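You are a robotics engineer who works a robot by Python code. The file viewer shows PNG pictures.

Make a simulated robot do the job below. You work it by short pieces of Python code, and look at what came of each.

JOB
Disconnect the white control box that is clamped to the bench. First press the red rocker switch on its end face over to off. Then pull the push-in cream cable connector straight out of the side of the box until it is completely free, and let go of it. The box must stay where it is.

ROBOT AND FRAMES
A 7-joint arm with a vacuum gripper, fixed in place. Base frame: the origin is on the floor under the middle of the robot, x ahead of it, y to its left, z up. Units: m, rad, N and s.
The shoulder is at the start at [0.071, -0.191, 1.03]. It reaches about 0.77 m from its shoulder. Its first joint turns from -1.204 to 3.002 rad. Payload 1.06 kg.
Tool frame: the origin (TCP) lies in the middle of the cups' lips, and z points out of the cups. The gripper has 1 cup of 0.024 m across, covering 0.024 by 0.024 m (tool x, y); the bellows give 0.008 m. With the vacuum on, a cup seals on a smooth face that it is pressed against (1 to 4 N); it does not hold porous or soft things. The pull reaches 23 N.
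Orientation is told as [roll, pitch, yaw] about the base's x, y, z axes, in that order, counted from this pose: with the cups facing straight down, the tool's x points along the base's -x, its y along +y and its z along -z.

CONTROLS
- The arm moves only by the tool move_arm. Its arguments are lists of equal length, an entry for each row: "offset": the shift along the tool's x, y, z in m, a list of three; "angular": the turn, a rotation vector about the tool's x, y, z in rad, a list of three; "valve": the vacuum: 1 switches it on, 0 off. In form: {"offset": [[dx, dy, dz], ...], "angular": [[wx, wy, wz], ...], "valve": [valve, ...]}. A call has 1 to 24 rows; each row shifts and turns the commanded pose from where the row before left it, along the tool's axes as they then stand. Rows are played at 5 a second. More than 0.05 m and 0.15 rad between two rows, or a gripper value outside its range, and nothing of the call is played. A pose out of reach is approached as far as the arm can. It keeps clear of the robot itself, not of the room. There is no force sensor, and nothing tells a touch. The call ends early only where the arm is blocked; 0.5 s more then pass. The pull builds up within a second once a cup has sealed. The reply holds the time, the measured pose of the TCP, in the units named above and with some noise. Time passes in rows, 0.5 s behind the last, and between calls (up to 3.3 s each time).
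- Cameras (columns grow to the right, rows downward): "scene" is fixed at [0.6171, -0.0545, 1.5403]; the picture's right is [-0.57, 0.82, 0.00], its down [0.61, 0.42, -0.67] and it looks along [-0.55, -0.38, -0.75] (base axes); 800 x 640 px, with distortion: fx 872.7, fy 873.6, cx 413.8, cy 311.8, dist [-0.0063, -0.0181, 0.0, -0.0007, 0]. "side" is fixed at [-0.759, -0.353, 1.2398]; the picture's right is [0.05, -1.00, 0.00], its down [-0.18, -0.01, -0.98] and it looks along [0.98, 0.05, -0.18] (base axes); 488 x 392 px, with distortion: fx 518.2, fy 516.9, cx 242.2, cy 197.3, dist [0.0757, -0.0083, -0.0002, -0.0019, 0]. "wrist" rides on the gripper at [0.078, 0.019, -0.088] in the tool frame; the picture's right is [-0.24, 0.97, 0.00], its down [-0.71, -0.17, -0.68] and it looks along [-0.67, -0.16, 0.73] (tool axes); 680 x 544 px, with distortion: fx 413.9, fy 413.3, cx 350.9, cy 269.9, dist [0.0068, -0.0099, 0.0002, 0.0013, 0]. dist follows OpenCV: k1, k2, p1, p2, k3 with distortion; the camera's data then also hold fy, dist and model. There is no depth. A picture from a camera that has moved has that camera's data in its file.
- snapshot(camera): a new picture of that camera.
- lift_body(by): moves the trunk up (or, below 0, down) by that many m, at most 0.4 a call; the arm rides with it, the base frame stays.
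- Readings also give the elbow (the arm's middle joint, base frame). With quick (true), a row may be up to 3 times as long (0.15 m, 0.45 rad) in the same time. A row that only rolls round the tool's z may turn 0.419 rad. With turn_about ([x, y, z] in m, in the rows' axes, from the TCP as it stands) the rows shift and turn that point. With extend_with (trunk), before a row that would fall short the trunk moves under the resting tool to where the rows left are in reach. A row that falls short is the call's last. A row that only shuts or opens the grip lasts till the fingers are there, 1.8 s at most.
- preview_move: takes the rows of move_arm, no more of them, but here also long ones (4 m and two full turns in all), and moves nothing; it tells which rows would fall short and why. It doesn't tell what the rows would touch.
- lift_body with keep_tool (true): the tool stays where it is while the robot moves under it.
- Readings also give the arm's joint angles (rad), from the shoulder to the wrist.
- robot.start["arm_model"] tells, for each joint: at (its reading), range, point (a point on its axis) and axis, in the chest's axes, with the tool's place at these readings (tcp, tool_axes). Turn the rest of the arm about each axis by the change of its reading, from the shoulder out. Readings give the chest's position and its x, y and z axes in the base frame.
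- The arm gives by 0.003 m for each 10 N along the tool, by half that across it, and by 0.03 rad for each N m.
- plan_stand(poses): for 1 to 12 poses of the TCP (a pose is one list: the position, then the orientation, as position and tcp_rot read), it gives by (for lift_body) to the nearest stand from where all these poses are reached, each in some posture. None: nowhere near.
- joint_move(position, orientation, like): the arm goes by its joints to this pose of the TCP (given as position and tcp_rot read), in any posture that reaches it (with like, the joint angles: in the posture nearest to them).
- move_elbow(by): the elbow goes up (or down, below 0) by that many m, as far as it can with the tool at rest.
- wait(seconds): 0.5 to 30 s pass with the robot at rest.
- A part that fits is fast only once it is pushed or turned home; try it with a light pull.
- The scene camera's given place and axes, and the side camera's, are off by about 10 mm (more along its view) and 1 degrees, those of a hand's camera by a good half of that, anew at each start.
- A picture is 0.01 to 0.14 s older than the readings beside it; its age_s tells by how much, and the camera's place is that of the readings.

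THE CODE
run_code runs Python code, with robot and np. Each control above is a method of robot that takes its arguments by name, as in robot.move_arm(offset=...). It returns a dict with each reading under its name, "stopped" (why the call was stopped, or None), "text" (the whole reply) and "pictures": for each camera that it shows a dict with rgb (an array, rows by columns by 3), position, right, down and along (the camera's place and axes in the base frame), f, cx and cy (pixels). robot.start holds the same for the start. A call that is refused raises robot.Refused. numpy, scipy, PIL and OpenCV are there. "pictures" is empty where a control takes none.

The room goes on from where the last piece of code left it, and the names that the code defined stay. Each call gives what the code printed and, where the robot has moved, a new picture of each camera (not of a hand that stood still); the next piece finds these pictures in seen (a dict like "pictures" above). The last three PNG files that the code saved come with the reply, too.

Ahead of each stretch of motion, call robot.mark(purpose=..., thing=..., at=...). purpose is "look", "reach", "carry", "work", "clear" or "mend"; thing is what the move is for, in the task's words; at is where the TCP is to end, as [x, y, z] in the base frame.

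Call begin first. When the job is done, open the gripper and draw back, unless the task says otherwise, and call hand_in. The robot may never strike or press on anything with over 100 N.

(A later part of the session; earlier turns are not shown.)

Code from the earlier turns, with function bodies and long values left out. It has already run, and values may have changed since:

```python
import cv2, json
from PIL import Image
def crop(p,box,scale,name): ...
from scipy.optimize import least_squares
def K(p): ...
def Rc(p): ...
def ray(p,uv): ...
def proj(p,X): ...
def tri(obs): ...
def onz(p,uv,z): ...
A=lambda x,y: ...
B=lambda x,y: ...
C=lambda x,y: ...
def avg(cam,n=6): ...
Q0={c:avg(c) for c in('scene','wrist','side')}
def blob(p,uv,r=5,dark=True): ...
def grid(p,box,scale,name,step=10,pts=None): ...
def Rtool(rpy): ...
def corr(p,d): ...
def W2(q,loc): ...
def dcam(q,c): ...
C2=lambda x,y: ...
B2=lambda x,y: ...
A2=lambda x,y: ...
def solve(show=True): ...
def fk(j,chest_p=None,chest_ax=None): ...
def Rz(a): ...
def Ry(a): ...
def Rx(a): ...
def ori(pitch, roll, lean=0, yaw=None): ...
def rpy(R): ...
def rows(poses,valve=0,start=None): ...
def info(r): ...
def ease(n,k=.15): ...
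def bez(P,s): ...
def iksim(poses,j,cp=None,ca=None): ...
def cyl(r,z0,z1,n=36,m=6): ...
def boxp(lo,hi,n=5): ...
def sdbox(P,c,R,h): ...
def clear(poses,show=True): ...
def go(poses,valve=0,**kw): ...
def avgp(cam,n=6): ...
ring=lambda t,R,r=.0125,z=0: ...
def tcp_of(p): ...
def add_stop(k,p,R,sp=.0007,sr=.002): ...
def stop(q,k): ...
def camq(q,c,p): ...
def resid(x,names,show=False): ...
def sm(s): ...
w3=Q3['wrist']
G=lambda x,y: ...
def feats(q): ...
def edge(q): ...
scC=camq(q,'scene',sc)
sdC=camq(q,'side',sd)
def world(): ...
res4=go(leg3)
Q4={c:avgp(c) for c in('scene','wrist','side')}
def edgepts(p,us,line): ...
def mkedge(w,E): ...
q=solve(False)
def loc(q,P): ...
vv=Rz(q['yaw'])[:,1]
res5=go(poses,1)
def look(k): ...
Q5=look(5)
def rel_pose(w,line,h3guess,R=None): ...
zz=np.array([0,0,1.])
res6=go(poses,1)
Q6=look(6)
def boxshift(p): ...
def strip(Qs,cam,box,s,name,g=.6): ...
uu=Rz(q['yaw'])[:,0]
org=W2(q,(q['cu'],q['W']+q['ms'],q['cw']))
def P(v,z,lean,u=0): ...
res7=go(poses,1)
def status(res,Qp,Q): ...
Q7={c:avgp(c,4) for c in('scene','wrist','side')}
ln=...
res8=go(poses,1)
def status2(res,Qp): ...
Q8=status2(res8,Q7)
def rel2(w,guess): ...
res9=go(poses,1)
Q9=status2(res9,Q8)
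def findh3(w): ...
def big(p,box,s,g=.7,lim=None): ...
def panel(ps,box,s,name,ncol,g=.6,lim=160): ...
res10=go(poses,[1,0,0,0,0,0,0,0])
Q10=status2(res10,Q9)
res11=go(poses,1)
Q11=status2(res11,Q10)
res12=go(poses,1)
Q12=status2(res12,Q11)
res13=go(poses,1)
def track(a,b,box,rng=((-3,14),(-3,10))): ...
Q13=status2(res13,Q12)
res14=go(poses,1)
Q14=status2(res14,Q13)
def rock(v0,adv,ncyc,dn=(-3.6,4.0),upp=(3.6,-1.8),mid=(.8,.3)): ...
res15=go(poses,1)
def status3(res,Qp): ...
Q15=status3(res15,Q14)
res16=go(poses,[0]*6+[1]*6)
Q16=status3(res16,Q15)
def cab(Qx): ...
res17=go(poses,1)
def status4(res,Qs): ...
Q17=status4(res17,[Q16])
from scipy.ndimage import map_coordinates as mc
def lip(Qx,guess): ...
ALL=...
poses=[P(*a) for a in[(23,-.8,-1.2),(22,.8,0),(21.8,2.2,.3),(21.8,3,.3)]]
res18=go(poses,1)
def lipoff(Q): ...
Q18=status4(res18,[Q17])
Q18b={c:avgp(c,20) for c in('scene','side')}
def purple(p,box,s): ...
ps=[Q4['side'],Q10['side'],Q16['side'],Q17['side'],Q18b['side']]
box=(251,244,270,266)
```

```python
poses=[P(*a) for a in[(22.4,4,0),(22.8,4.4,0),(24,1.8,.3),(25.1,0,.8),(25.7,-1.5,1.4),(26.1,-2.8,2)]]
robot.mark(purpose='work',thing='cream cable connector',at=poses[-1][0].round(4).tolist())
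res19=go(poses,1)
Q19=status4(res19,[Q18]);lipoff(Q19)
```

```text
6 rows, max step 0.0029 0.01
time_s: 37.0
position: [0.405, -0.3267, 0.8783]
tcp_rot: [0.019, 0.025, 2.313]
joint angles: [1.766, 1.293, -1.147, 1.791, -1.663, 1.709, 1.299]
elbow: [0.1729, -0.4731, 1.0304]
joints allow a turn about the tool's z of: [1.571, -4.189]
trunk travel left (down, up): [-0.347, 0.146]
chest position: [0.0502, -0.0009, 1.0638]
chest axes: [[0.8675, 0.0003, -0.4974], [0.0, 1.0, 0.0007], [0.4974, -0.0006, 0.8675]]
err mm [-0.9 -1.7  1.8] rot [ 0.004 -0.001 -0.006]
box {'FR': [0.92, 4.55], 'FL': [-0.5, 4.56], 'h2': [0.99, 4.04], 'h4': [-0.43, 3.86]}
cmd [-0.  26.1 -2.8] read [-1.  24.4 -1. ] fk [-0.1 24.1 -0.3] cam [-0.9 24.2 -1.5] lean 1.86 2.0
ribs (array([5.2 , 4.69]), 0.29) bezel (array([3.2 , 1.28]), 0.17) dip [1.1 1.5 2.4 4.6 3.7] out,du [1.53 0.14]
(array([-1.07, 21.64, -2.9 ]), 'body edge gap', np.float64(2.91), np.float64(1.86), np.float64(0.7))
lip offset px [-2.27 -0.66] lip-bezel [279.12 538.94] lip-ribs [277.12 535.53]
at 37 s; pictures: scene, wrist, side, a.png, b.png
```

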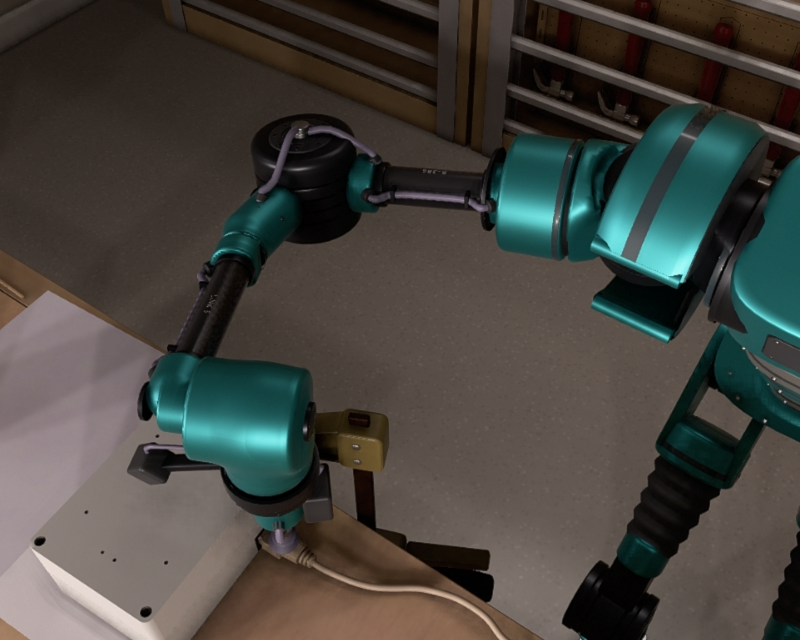

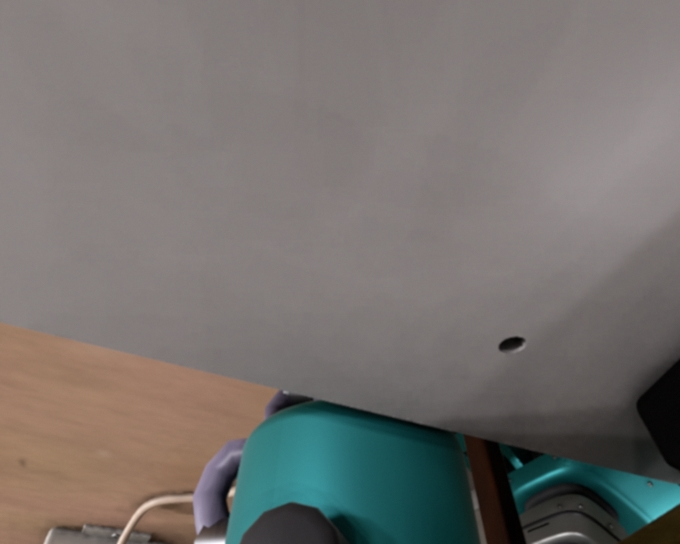

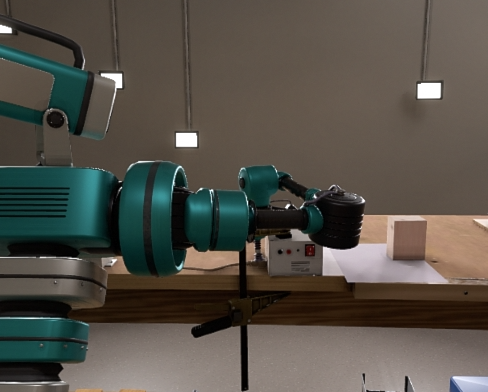

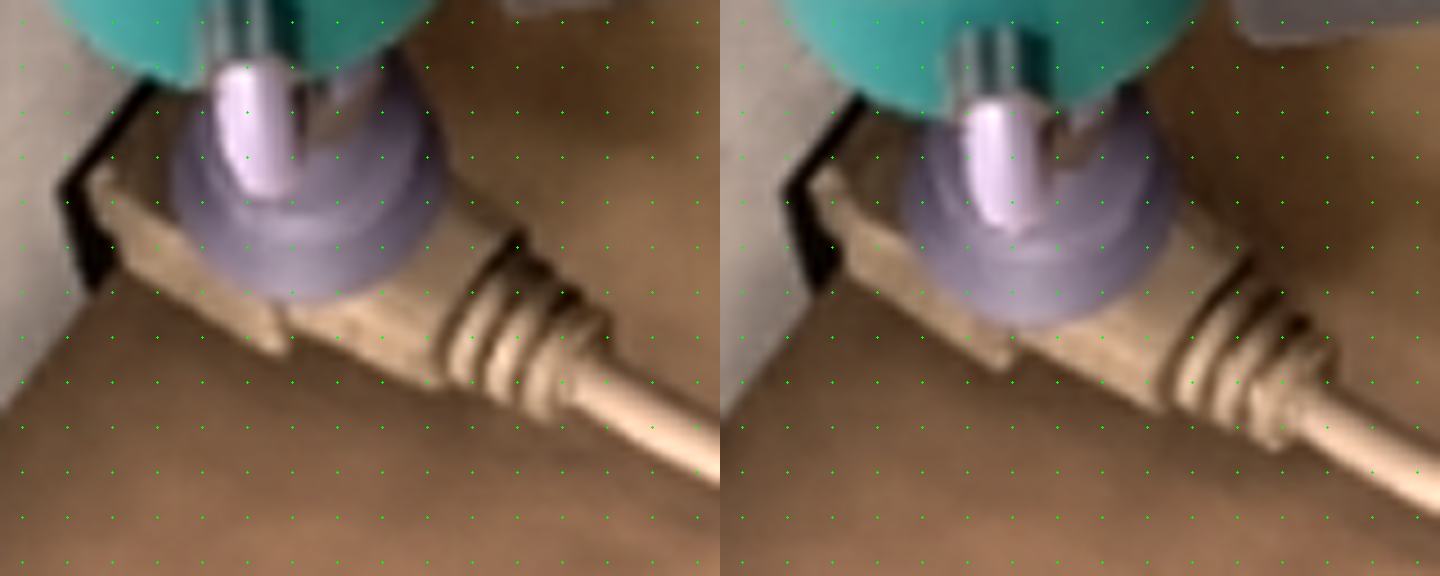

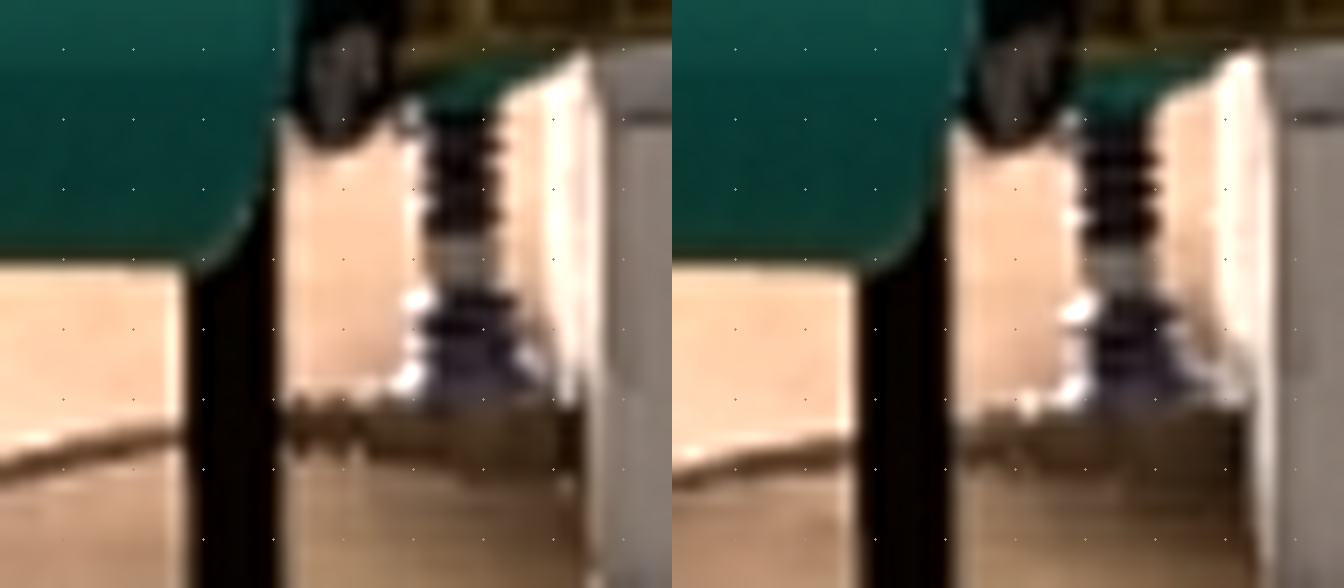

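```python
def cyc(vu,adv,n,zu=4.2,zd=-4.2,lu=0,ld=2,dv=1.7,first=True):
    out=[]
    for i in range(n):
        v=vu+adv*i
        if i>0 or not first:
            out+=[(v-adv/2+dv*.5,.3*zu+.7*zd,(lu+2*ld)/3),(v-adv/2+dv,zd,ld),(v-adv/2+dv,zd,ld)]
        out+=[(v+dv*.2,.6*zu+.4*zd,(2*lu+ld)/3),(v,zu,lu),(v,zu,lu)]
    return out
seq=cyc(23.6,.5,4);print(np.round(seq,1).tolist())
poses=[P(*a) for a in seq]
robot.mark(purpose='work',thing='cream cable connector',at=poses[-1][0].round(4).tolist())
res20=go(poses,1)
Q20=status4(res20,[Q18]);lipoff(Q20)
```

```text
[[23.9, 0.8, 0.7], [23.6, 4.2, 0.0], [23.6, 4.2, 0.0], [24.7, -1.7, 1.3], [25.6, -4.2, 2.0], [25.6, -4.2, 2.0], [24.4, 0.8, 0.7], [24.1, 4.2, 0.0], [24.1, 4.2, 0.0], [25.2, -1.7, 1.3], [26.0, -4.2, 2.0], [26.0, -4.2, 2.0], [24.9, 0.8, 0.7], [24.6, 4.2, 0.0], [24.6, 4.2, 0.0], [25.7, -1.7, 1.3], [26.6, -4.2, 2.0], [26.6, -4.2, 2.0], [25.4, 0.8, 0.7], [25.1, 4.2, 0.0], [25.1, 4.2, 0.0]]
21 rows, max step 0.006 0.023
time_s: 41.6
position: [0.4048, -0.3241, 0.8823]
tcp_rot: [0.001, -0.006, 2.317]
joint angles: [1.754, 1.297, -1.126, 1.78, -1.63, 1.709, 1.285]
elbow: [0.1745, -0.4744, 1.0306]
joints allow a turn about the tool's z of: [1.571, -4.189]
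trunk travel left (down, up): [-0.347, 0.146]
chest position: [0.0489, 0.0011, 1.062]
chest axes: [[0.8674, 0.0001, -0.4977], [0.0, 1.0, 0.0001], [0.4977, -0.0001, 0.8674]]
err mm [-1.2  1.9 -1.2] rot [ 0.004  0.005 -0.002]
box {'FR': [0.8, 4.31], 'FL': [-0.67, 4.27], 'h2': [0.69, 3.87], 'h4': [-0.4, 3.71]}
cmd [ 0.  25.1  4.2] read [-1.1 27.   3. ] fk [-2.  27.8  1.9] cam [-0.4 26.5  2.2] lean -0.11 -0.0
ribs (array([8.5 , 3.28]), 0.28) bezel (array([3.15, 1.03]), 0.16) dip [-6.2 -5.9 -5.4 -2.9 -1.7] out,du [5.94 0.08]
(array([-0.97, 24.38,  0.91]), 'body edge gap', np.float64(3.78), np.float64(-0.11), np.float64(0.6))
lip offset px [-1.66 -1.82] lip-bezel [282.11 538.29] lip-ribs [276.76 536.04]
at 42 s; pictures: scene, wrist, side, a.png, b.png
```

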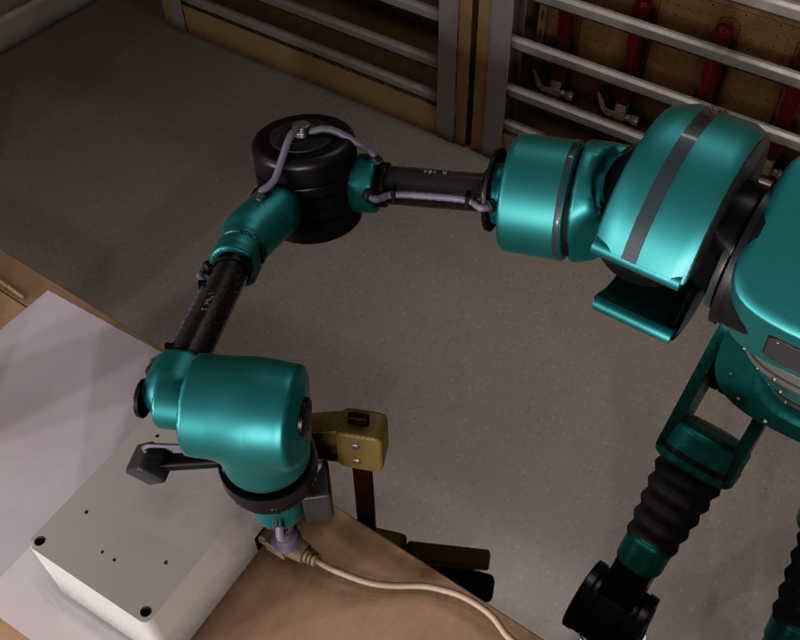

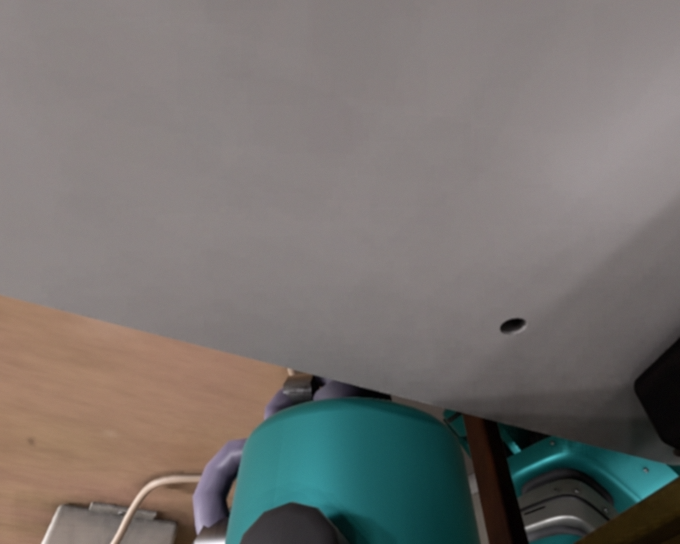

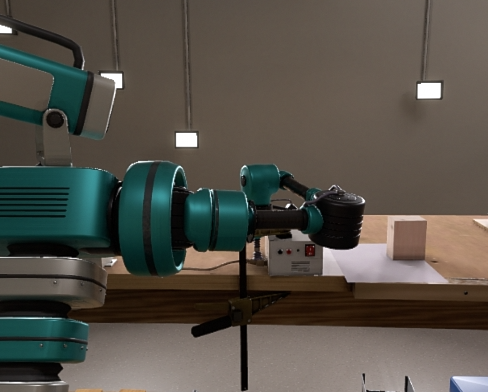

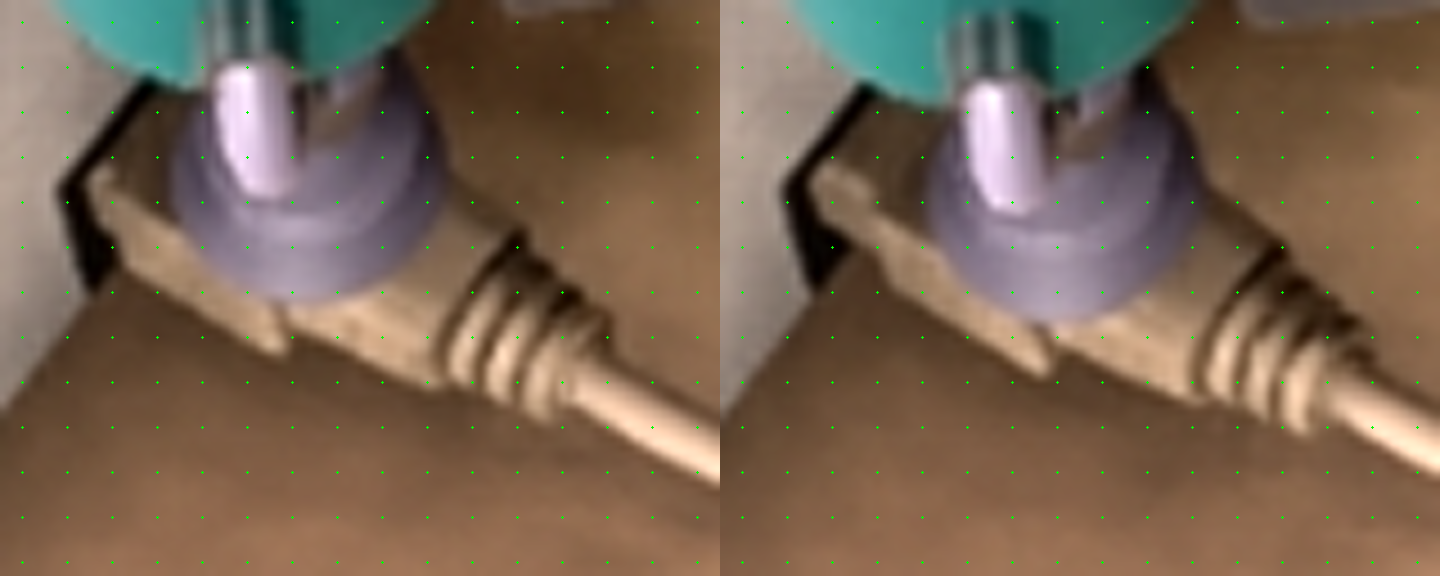

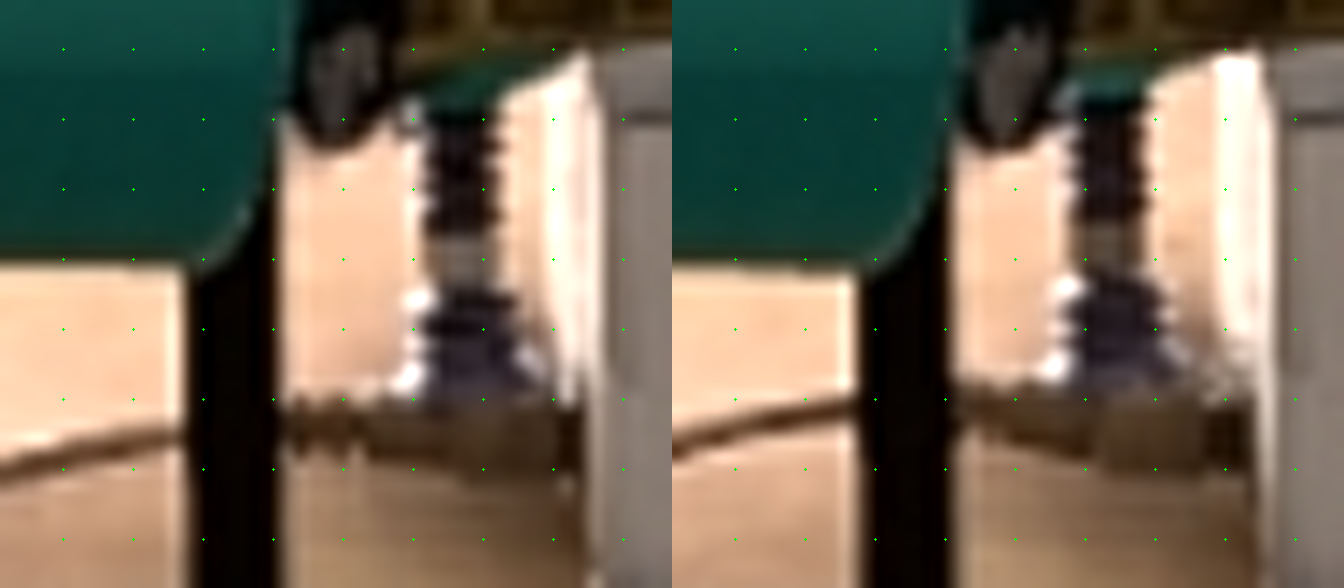

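```python
poses=[P(*a) for a in[(27,2.6,0),(28.3,1.2,0),(29.3,.5,0),(30,.4,0)]]
robot.mark(purpose='work',thing='cream cable connector',at=poses[-1][0].round(4).tolist())
res21=go(poses,1)
Q21=status4(res21,[Q20]);lipoff(Q21)
```

```text
4 rows, max step 0.0025 0.0
time_s: 42.4
position: [0.4063, -0.3236, 0.8797]
tcp_rot: [0.001, -0.001, 2.315]
joint angles: [1.751, 1.295, -1.126, 1.787, -1.637, 1.705, 1.295]
elbow: [0.1721, -0.4711, 1.0306]
joints allow a turn about the tool's z of: [1.571, -4.189]
trunk travel left (down, up): [-0.347, 0.146]
chest position: [0.0513, -0.0006, 1.0625]
chest axes: [[0.8674, 0.0003, -0.4976], [0.0, 1.0, 0.0007], [0.4976, -0.0006, 0.8674]]
err mm [ 0.6 -2.5  0. ] rot [ 0.     0.001 -0.004]
box {'FR': [0.83, 4.69], 'FL': [-0.76, 4.7], 'h2': [0.76, 4.15], 'h4': [-0.55, 4.03]}
cmd [-0.  30.   0.4] read [ 0.4 27.5  0.4] fk [ 0.4 27.5  0.8] cam [-0.  27.9  0.4] lean 0.12 -0.0
ribs (array([9.76, 5.4 ]), 0.2) bezel (array([3.43, 1.11]), 0.17) dip [-1.8 -1.1 -1.6  0.7  1.1] out,du [6.39 0.  ]
(array([-1.12, 25.19, -1.07]), 'body edge gap', np.float64(4.8), np.float64(0.12), np.float64(0.6))
lip offset px [-1.59 -1.66] lip-bezel [283.31 539.97] lip-ribs [276.98 535.68]
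at 42 s; pictures: scene, wrist, side, a.png, b.png
```

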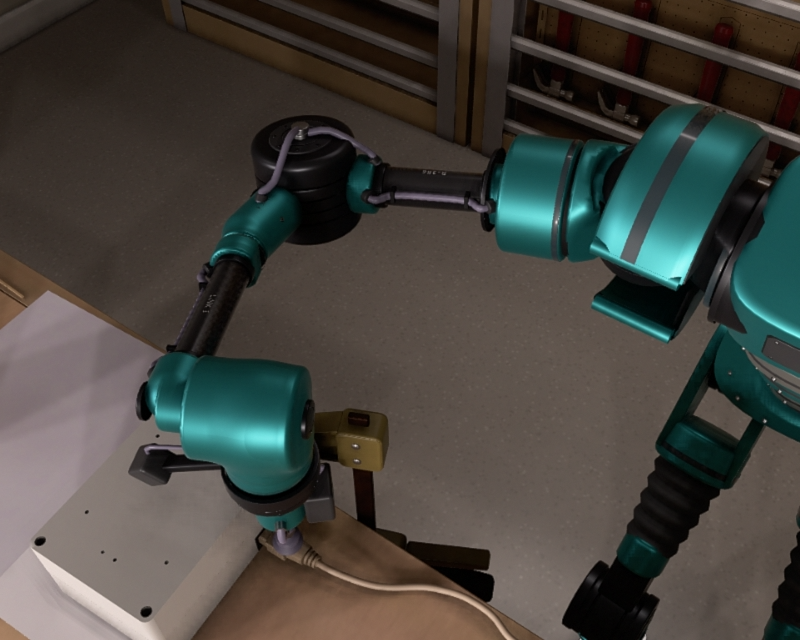

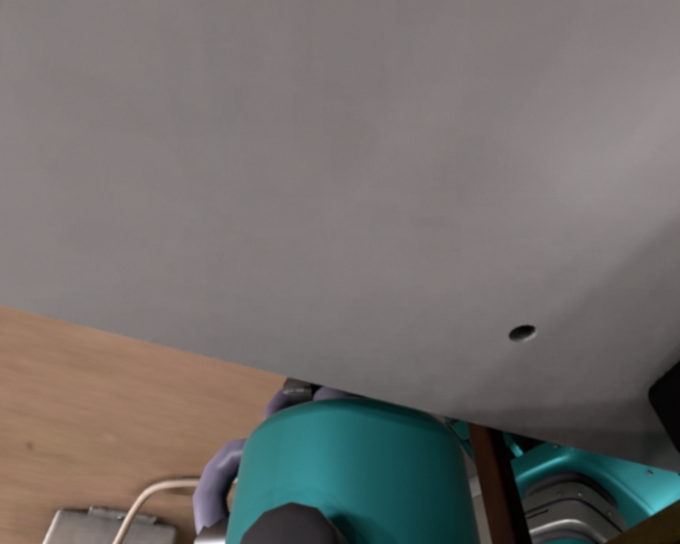

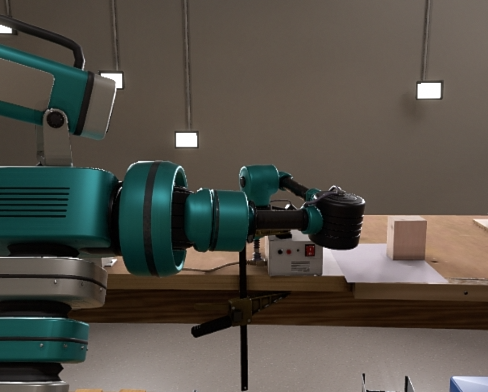

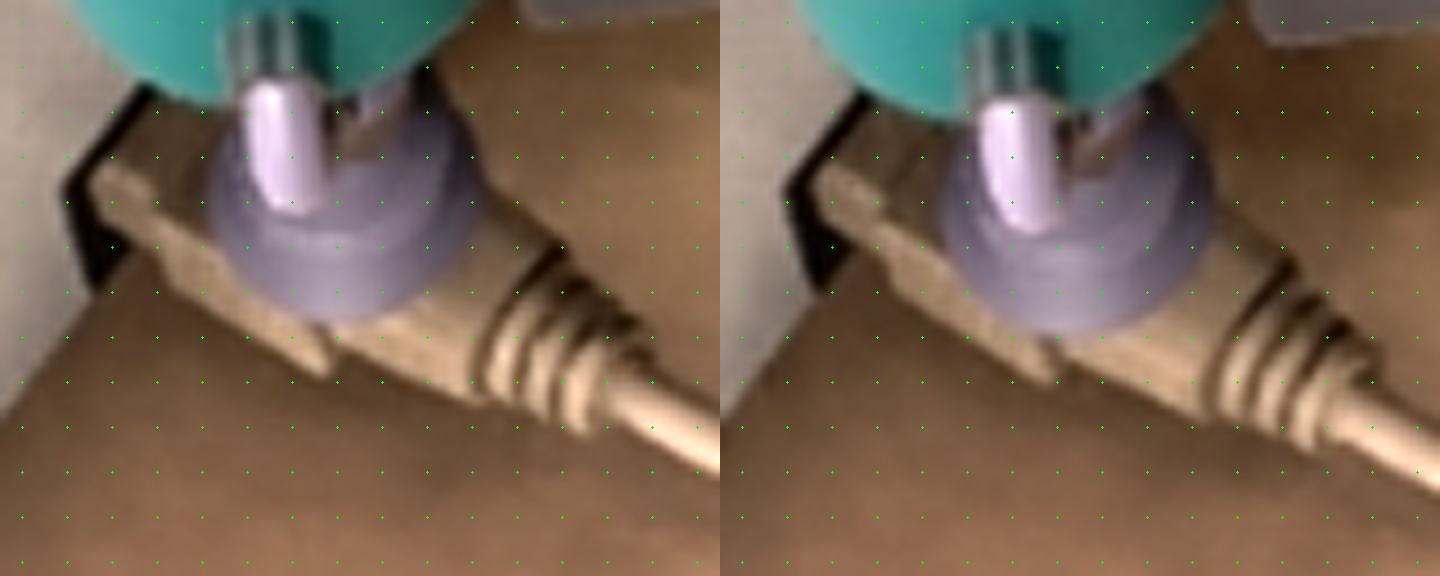

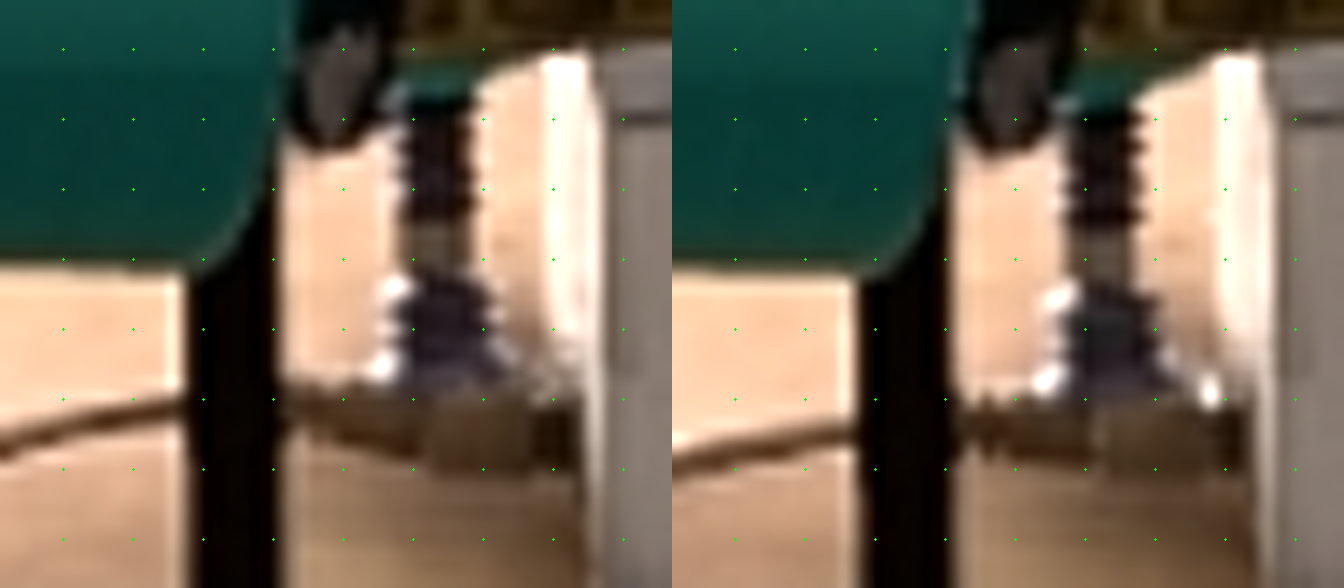

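```python
seq=cyc(29.2,1.4,4,zu=4.5,zd=-4.4,lu=-1,ld=2,dv=1.5,first=False);print(np.round(seq,1).tolist())
poses=[P(*a) for a in seq]
robot.mark(purpose='work',thing='cream cable connector',at=poses[-1][0].round(4).tolist())
res22=go(poses,1)
Q22=status4(res22,[Q21])
panel([Qx['scene'] for Qx in(Q21,Q22)],(248,518,348,592),7,'a.png',2,1,150)
```

```text
[[29.2, -1.7, 1.0], [30.0, -4.4, 2.0], [30.0, -4.4, 2.0], [29.5, 0.9, 0.0], [29.2, 4.5, -1.0], [29.2, 4.5, -1.0], [30.6, -1.7, 1.0], [31.4, -4.4, 2.0], [31.4, -4.4, 2.0], [30.9, 0.9, 0.0], [30.6, 4.5, -1.0], [30.6, 4.5, -1.0], [32.0, -1.7, 1.0], [32.8, -4.4, 2.0], [32.8, -4.4, 2.0], [32.3, 0.9, 0.0], [32.0, 4.5, -1.0], [32.0, 4.5, -1.0], [33.4, -1.7, 1.0], [34.2, -4.4, 2.0], [34.2, -4.4, 2.0], [33.7, 0.9, 0.0], [33.4, 4.5, -1.0], [33.4, 4.5, -1.0]]
24 rows, max step 0.0064 0.035
time_s: 47.5
position: [0.4044, -0.3175, 0.8847]
tcp_rot: [-0.018, -0.013, 2.321]
joint angles: [1.798, 1.299, -1.169, 1.791, -1.604, 1.689, 1.297]
elbow: [0.1713, -0.474, 1.0332]
joints allow a turn about the tool's z of: [1.571, -4.189]
trunk travel left (down, up): [-0.347, 0.146]
chest position: [0.05, 0.0001, 1.0628]
chest axes: [[0.8669, 0.0, -0.4984], [0.0, 1.0, 0.0], [0.4984, 0.0, 0.8669]]
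err mm [-1.2  0.2  0.9] rot [ 0.004 -0.005  0.002]
box {'FR': [0.76, 4.34], 'FL': [-0.73, 4.36], 'h2': [0.62, 3.9], 'h4': [-0.43, 3.76]}
cmd [ 0.  33.4  4.5] read [-1.2 33.7  5.4] fk [-0.7 33.4  6.6] cam [ 0.1 35.2  4.7] lean -1.16 -1.0
ribs (array([15.64,  6.17]), 0.23) bezel (array([3.32, 0.99]), 0.16) dip [-6.2 -6.2 -6.7 -3.2 -4.8] out,du [13.11 -0.28]
(array([-1.12, 31.44,  3.79]), 'body edge gap', np.float64(9.85), np.float64(-1.16), np.float64(0.8))
at 48 s; pictures: scene, wrist, side, b.png, a.png
```

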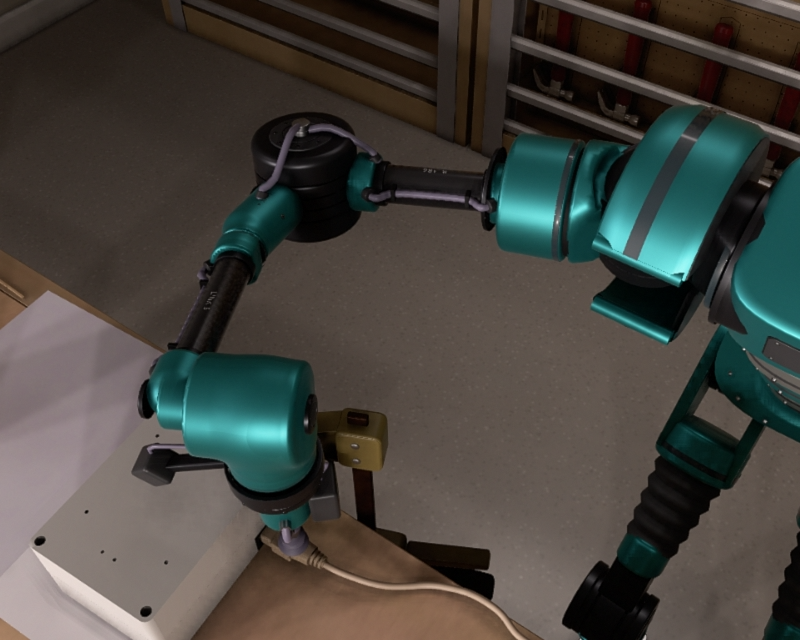

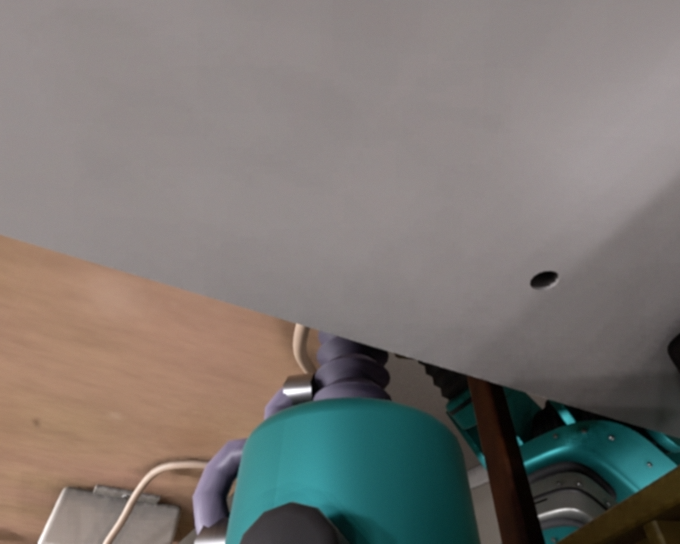

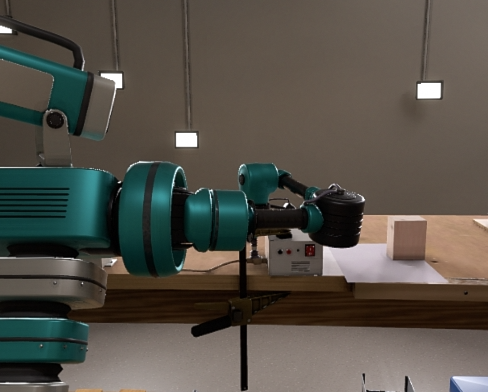

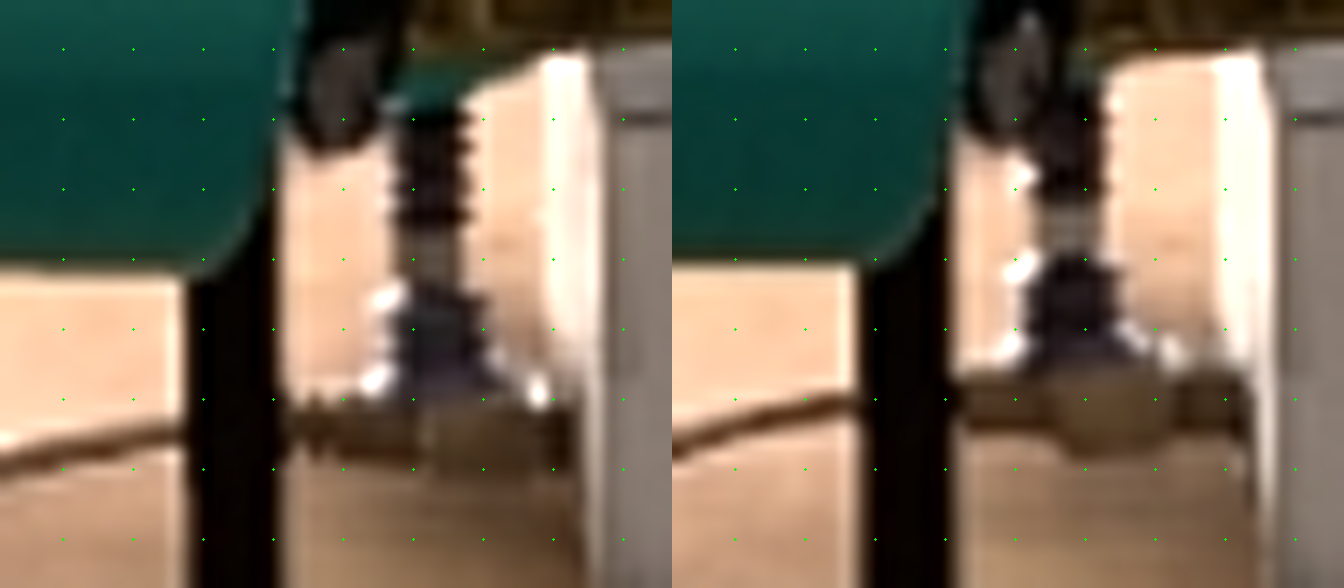

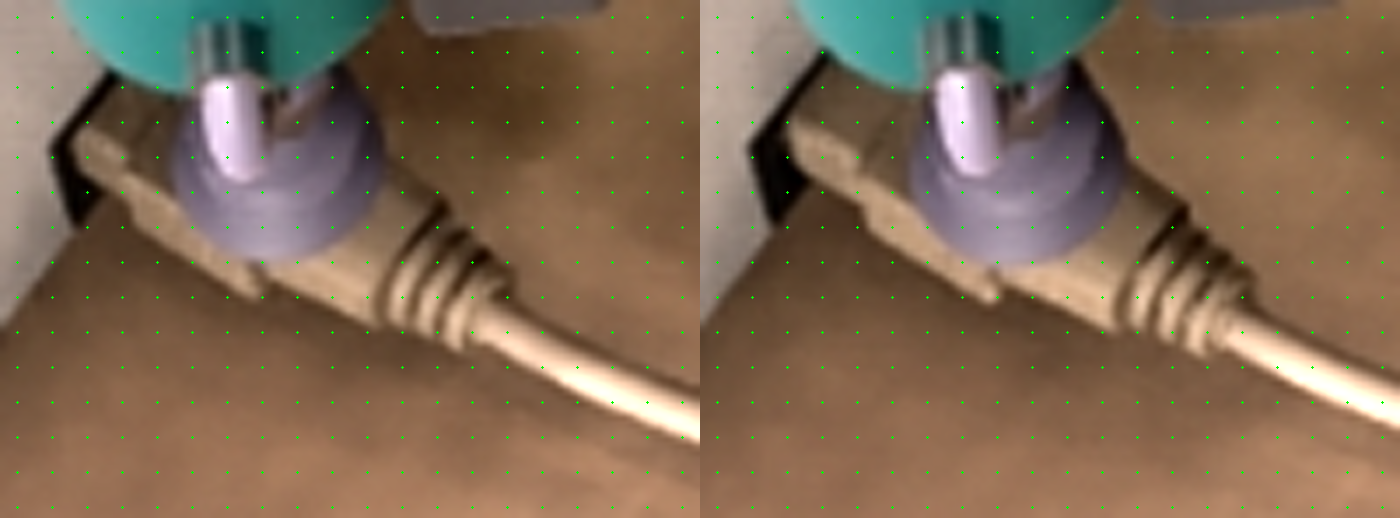

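```python
o,d=ray(sdC,(255,274.5));print('bench edge',o+d*(.351-o[0])/d[0],'rel',loc(q,o+d*(.351-o[0])/d[0]))
print('bench edge scene/wrist',tri([(scC,(305.5,486.5)),(camq(q,'wrist',w3),(410.5,208))]))
seq=[(35.5,4,-.8),(39.5,3,-.4),(45,2,0),(50.5,.5,0),(55,-1.8,0),(58,-4.2,0),(59,-6,0),(59.2,-7.2,0)]
poses=[P(*a) for a in seq];clear(poses)
robot.mark(purpose='carry',thing='cream cable connector',at=poses[-1][0].round(4).tolist())
res23=go(poses,1)
Q23={c:avgp(c,6) for c in('scene','wrist','side')}
print('box',{k:v for k,v in boxshift(Q23['scene']).items() if k in('FR','FL','h2','h4')})
grid(Q23['scene'],(235,500,395,620),7,'a.png');grid(Q23['side'],(205,232,280,282),14,'b.png')
```

```text
bench edge [ 0.351  -0.3226  0.8597] rel [-54.7399  31.2562 -19.5298]
bench edge scene/wrist (array([ 0.3509, -0.3534,  0.8596]), [array([0. , 0.2]), array([0.2, 0.1])])
flange-clamp 4.6@0; cam-box 10.1@7; valve-clamp 10.7@0; cup-bench 14.1@7; body-box 14.2@0; wrist-clamp 14.7@7; body-clamp 21.1@0
8 rows, max step 0.0057 0.007
time_s: 49.3
position: [0.4027, -0.2915, 0.8746]
tcp_rot: [-0.007, 0.006, 2.321]
joint angles: [1.785, 1.243, -1.176, 1.845, -1.642, 1.689, 1.398]
elbow: [0.1885, -0.4697, 1.0288]
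joints allow a turn about the tool's z of: [1.571, -4.363]
trunk travel left (down, up): [-0.347, 0.146]
chest position: [0.0499, 0.0001, 1.0628]
chest axes: [[0.8671, 0.0, -0.4982], [0.0, 1.0, 0.0], [0.4982, 0.0, 0.8671]]
err mm [-1.6  0.4  2.5] rot [ 0.    -0.009  0.002]
box {'FR': [0.75, 4.36], 'FL': [-0.74, 4.34], 'h2': [0.63, 3.9], 'h4': [-0.52, 3.77]}
at 49 s; pictures: scene, wrist, side, a.png, b.png
```

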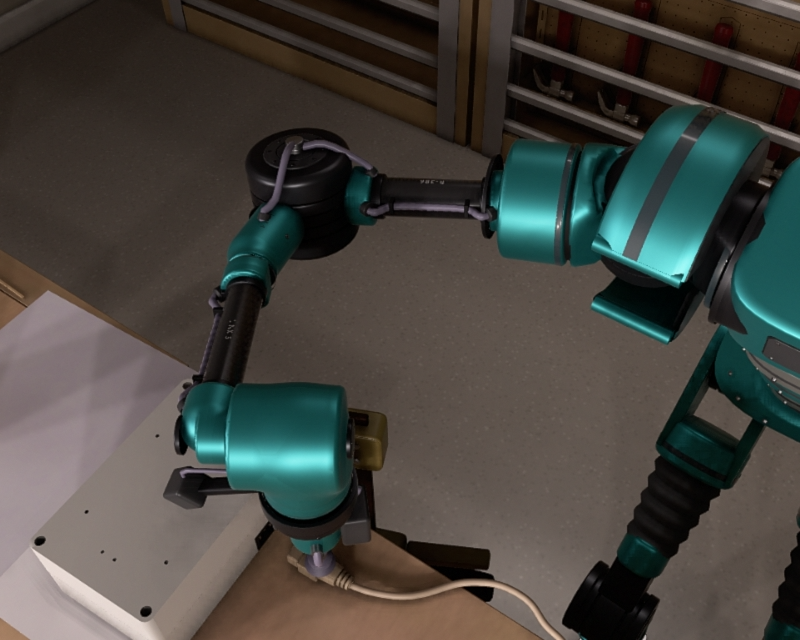

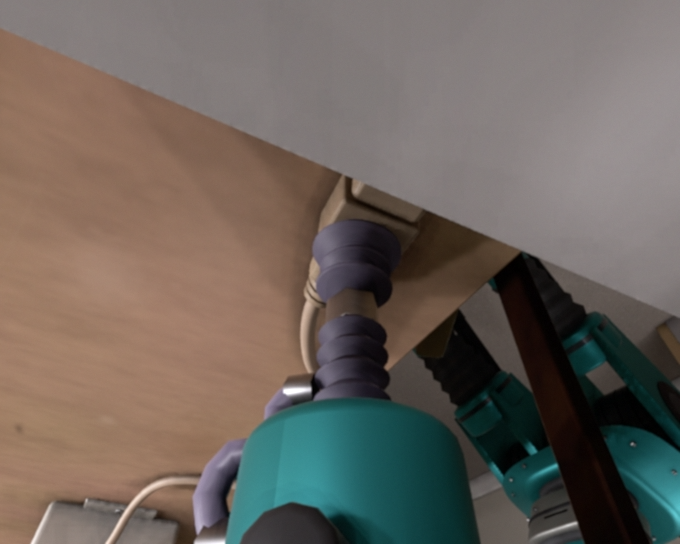

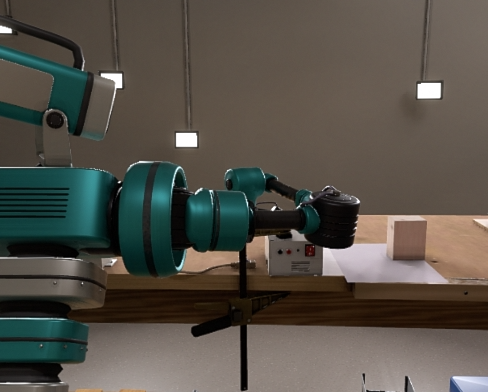

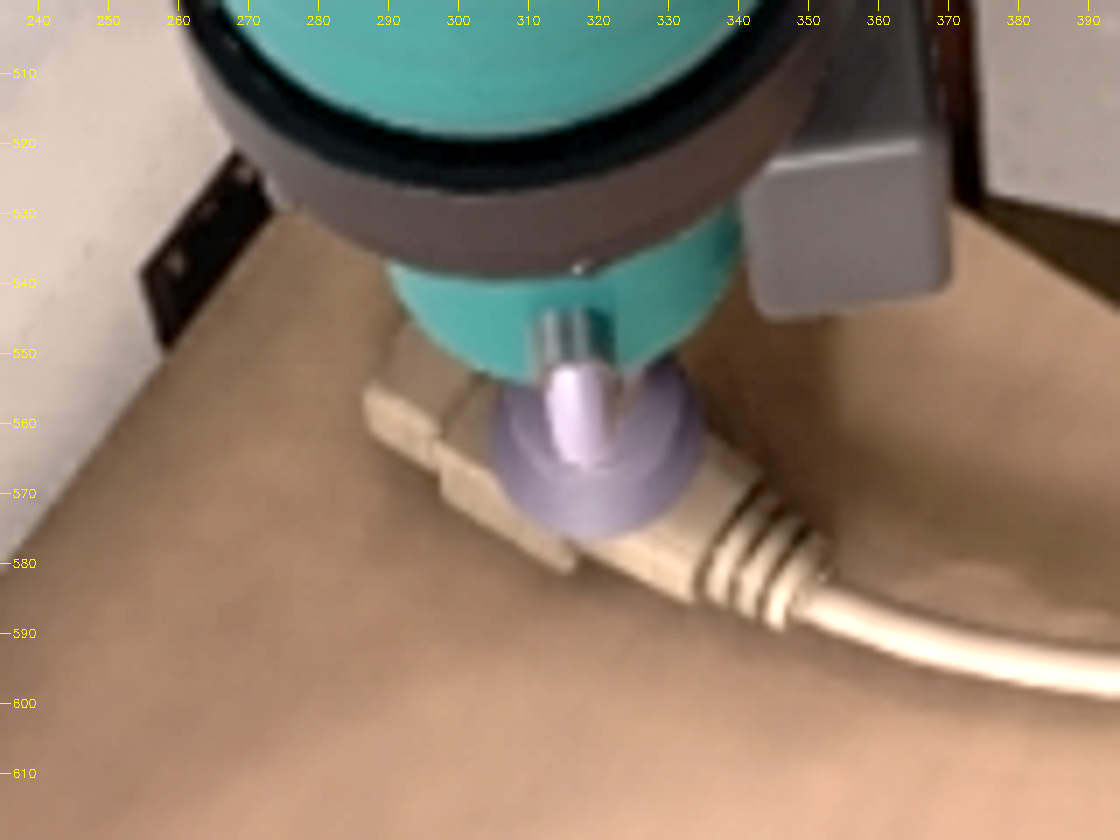

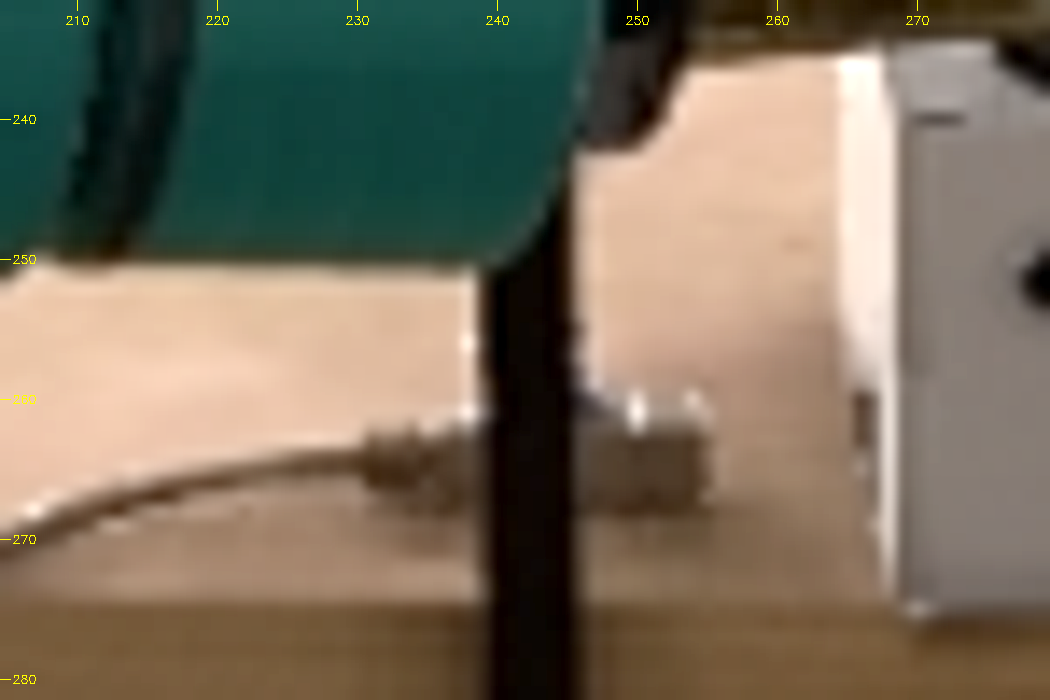

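```python
seq=[(59.2,-6.2,0),(59.2,-5.6,0),(59.2,-5.4,0),(59.2,-3,0),(59.2,3,0),(59.5,16,0),(60,38,0),(61,64,0),(62,86,0),(62.5,98,0),(62.5,101,0)]
poses=[P(*a) for a in seq];clear(poses)
robot.mark(purpose='clear',thing='cream cable connector',at=poses[-1][0].round(4).tolist())
res24=go(poses,0)
Q24={c:avgp(c,6) for c in('scene','wrist','side')}
print('box',boxshift(Q24['scene']))
grid(Q24['scene'],(235,480,560,640),4,'a.png',step=20);grid(Q24['side'],(190,225,335,290),9,'b.png')
strip((Q0,Q24),'side',(266,232,330,280),10,'c.png',.8)
```

```text
cam-box 11.1@0; flange-clamp 11.8@0; cup-bench 15.1@0; wrist-clamp 15.6@0; valve-clamp 19.7@0; stalk-bench 23.1@0; body-clamp 28.0@0
11 rows, max step 0.026 0.0
time_s: 52.2
position: [0.4033, -0.2879, 0.9812]
tcp_rot: [-0.007, 0.006, 2.321]
joint angles: [1.984, 1.166, -1.054, 1.775, -1.531, 1.981, 1.426]
elbow: [0.2102, -0.4566, 1.0502]
joints allow a turn about the tool's z of: [1.571, -4.363]
trunk travel left (down, up): [-0.347, 0.146]
chest position: [0.05, 0.0001, 1.0628]
chest axes: [[0.8669, 0.0, -0.4984], [0.0, 1.0, 0.0], [0.4984, 0.0, 0.8669]]
err mm [-0.8  0.7  0.9] rot [ 0.    -0.009  0.002]
box {'FR': [0.7, 4.37], 'FL': [-0.82, 4.4], 'h2': [0.58, 3.94], 'h4': [-0.5, 3.81], 'h5': [0.18, 4.32], 'h6': [-0.02, 4.14], 'NR': [8.13, 6.05], 'h1': [0.56, 2.78], 'h3': [-0.36, 2.63]}
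at 52 s; pictures: scene, wrist, side, a.png, b.png, c.png
```

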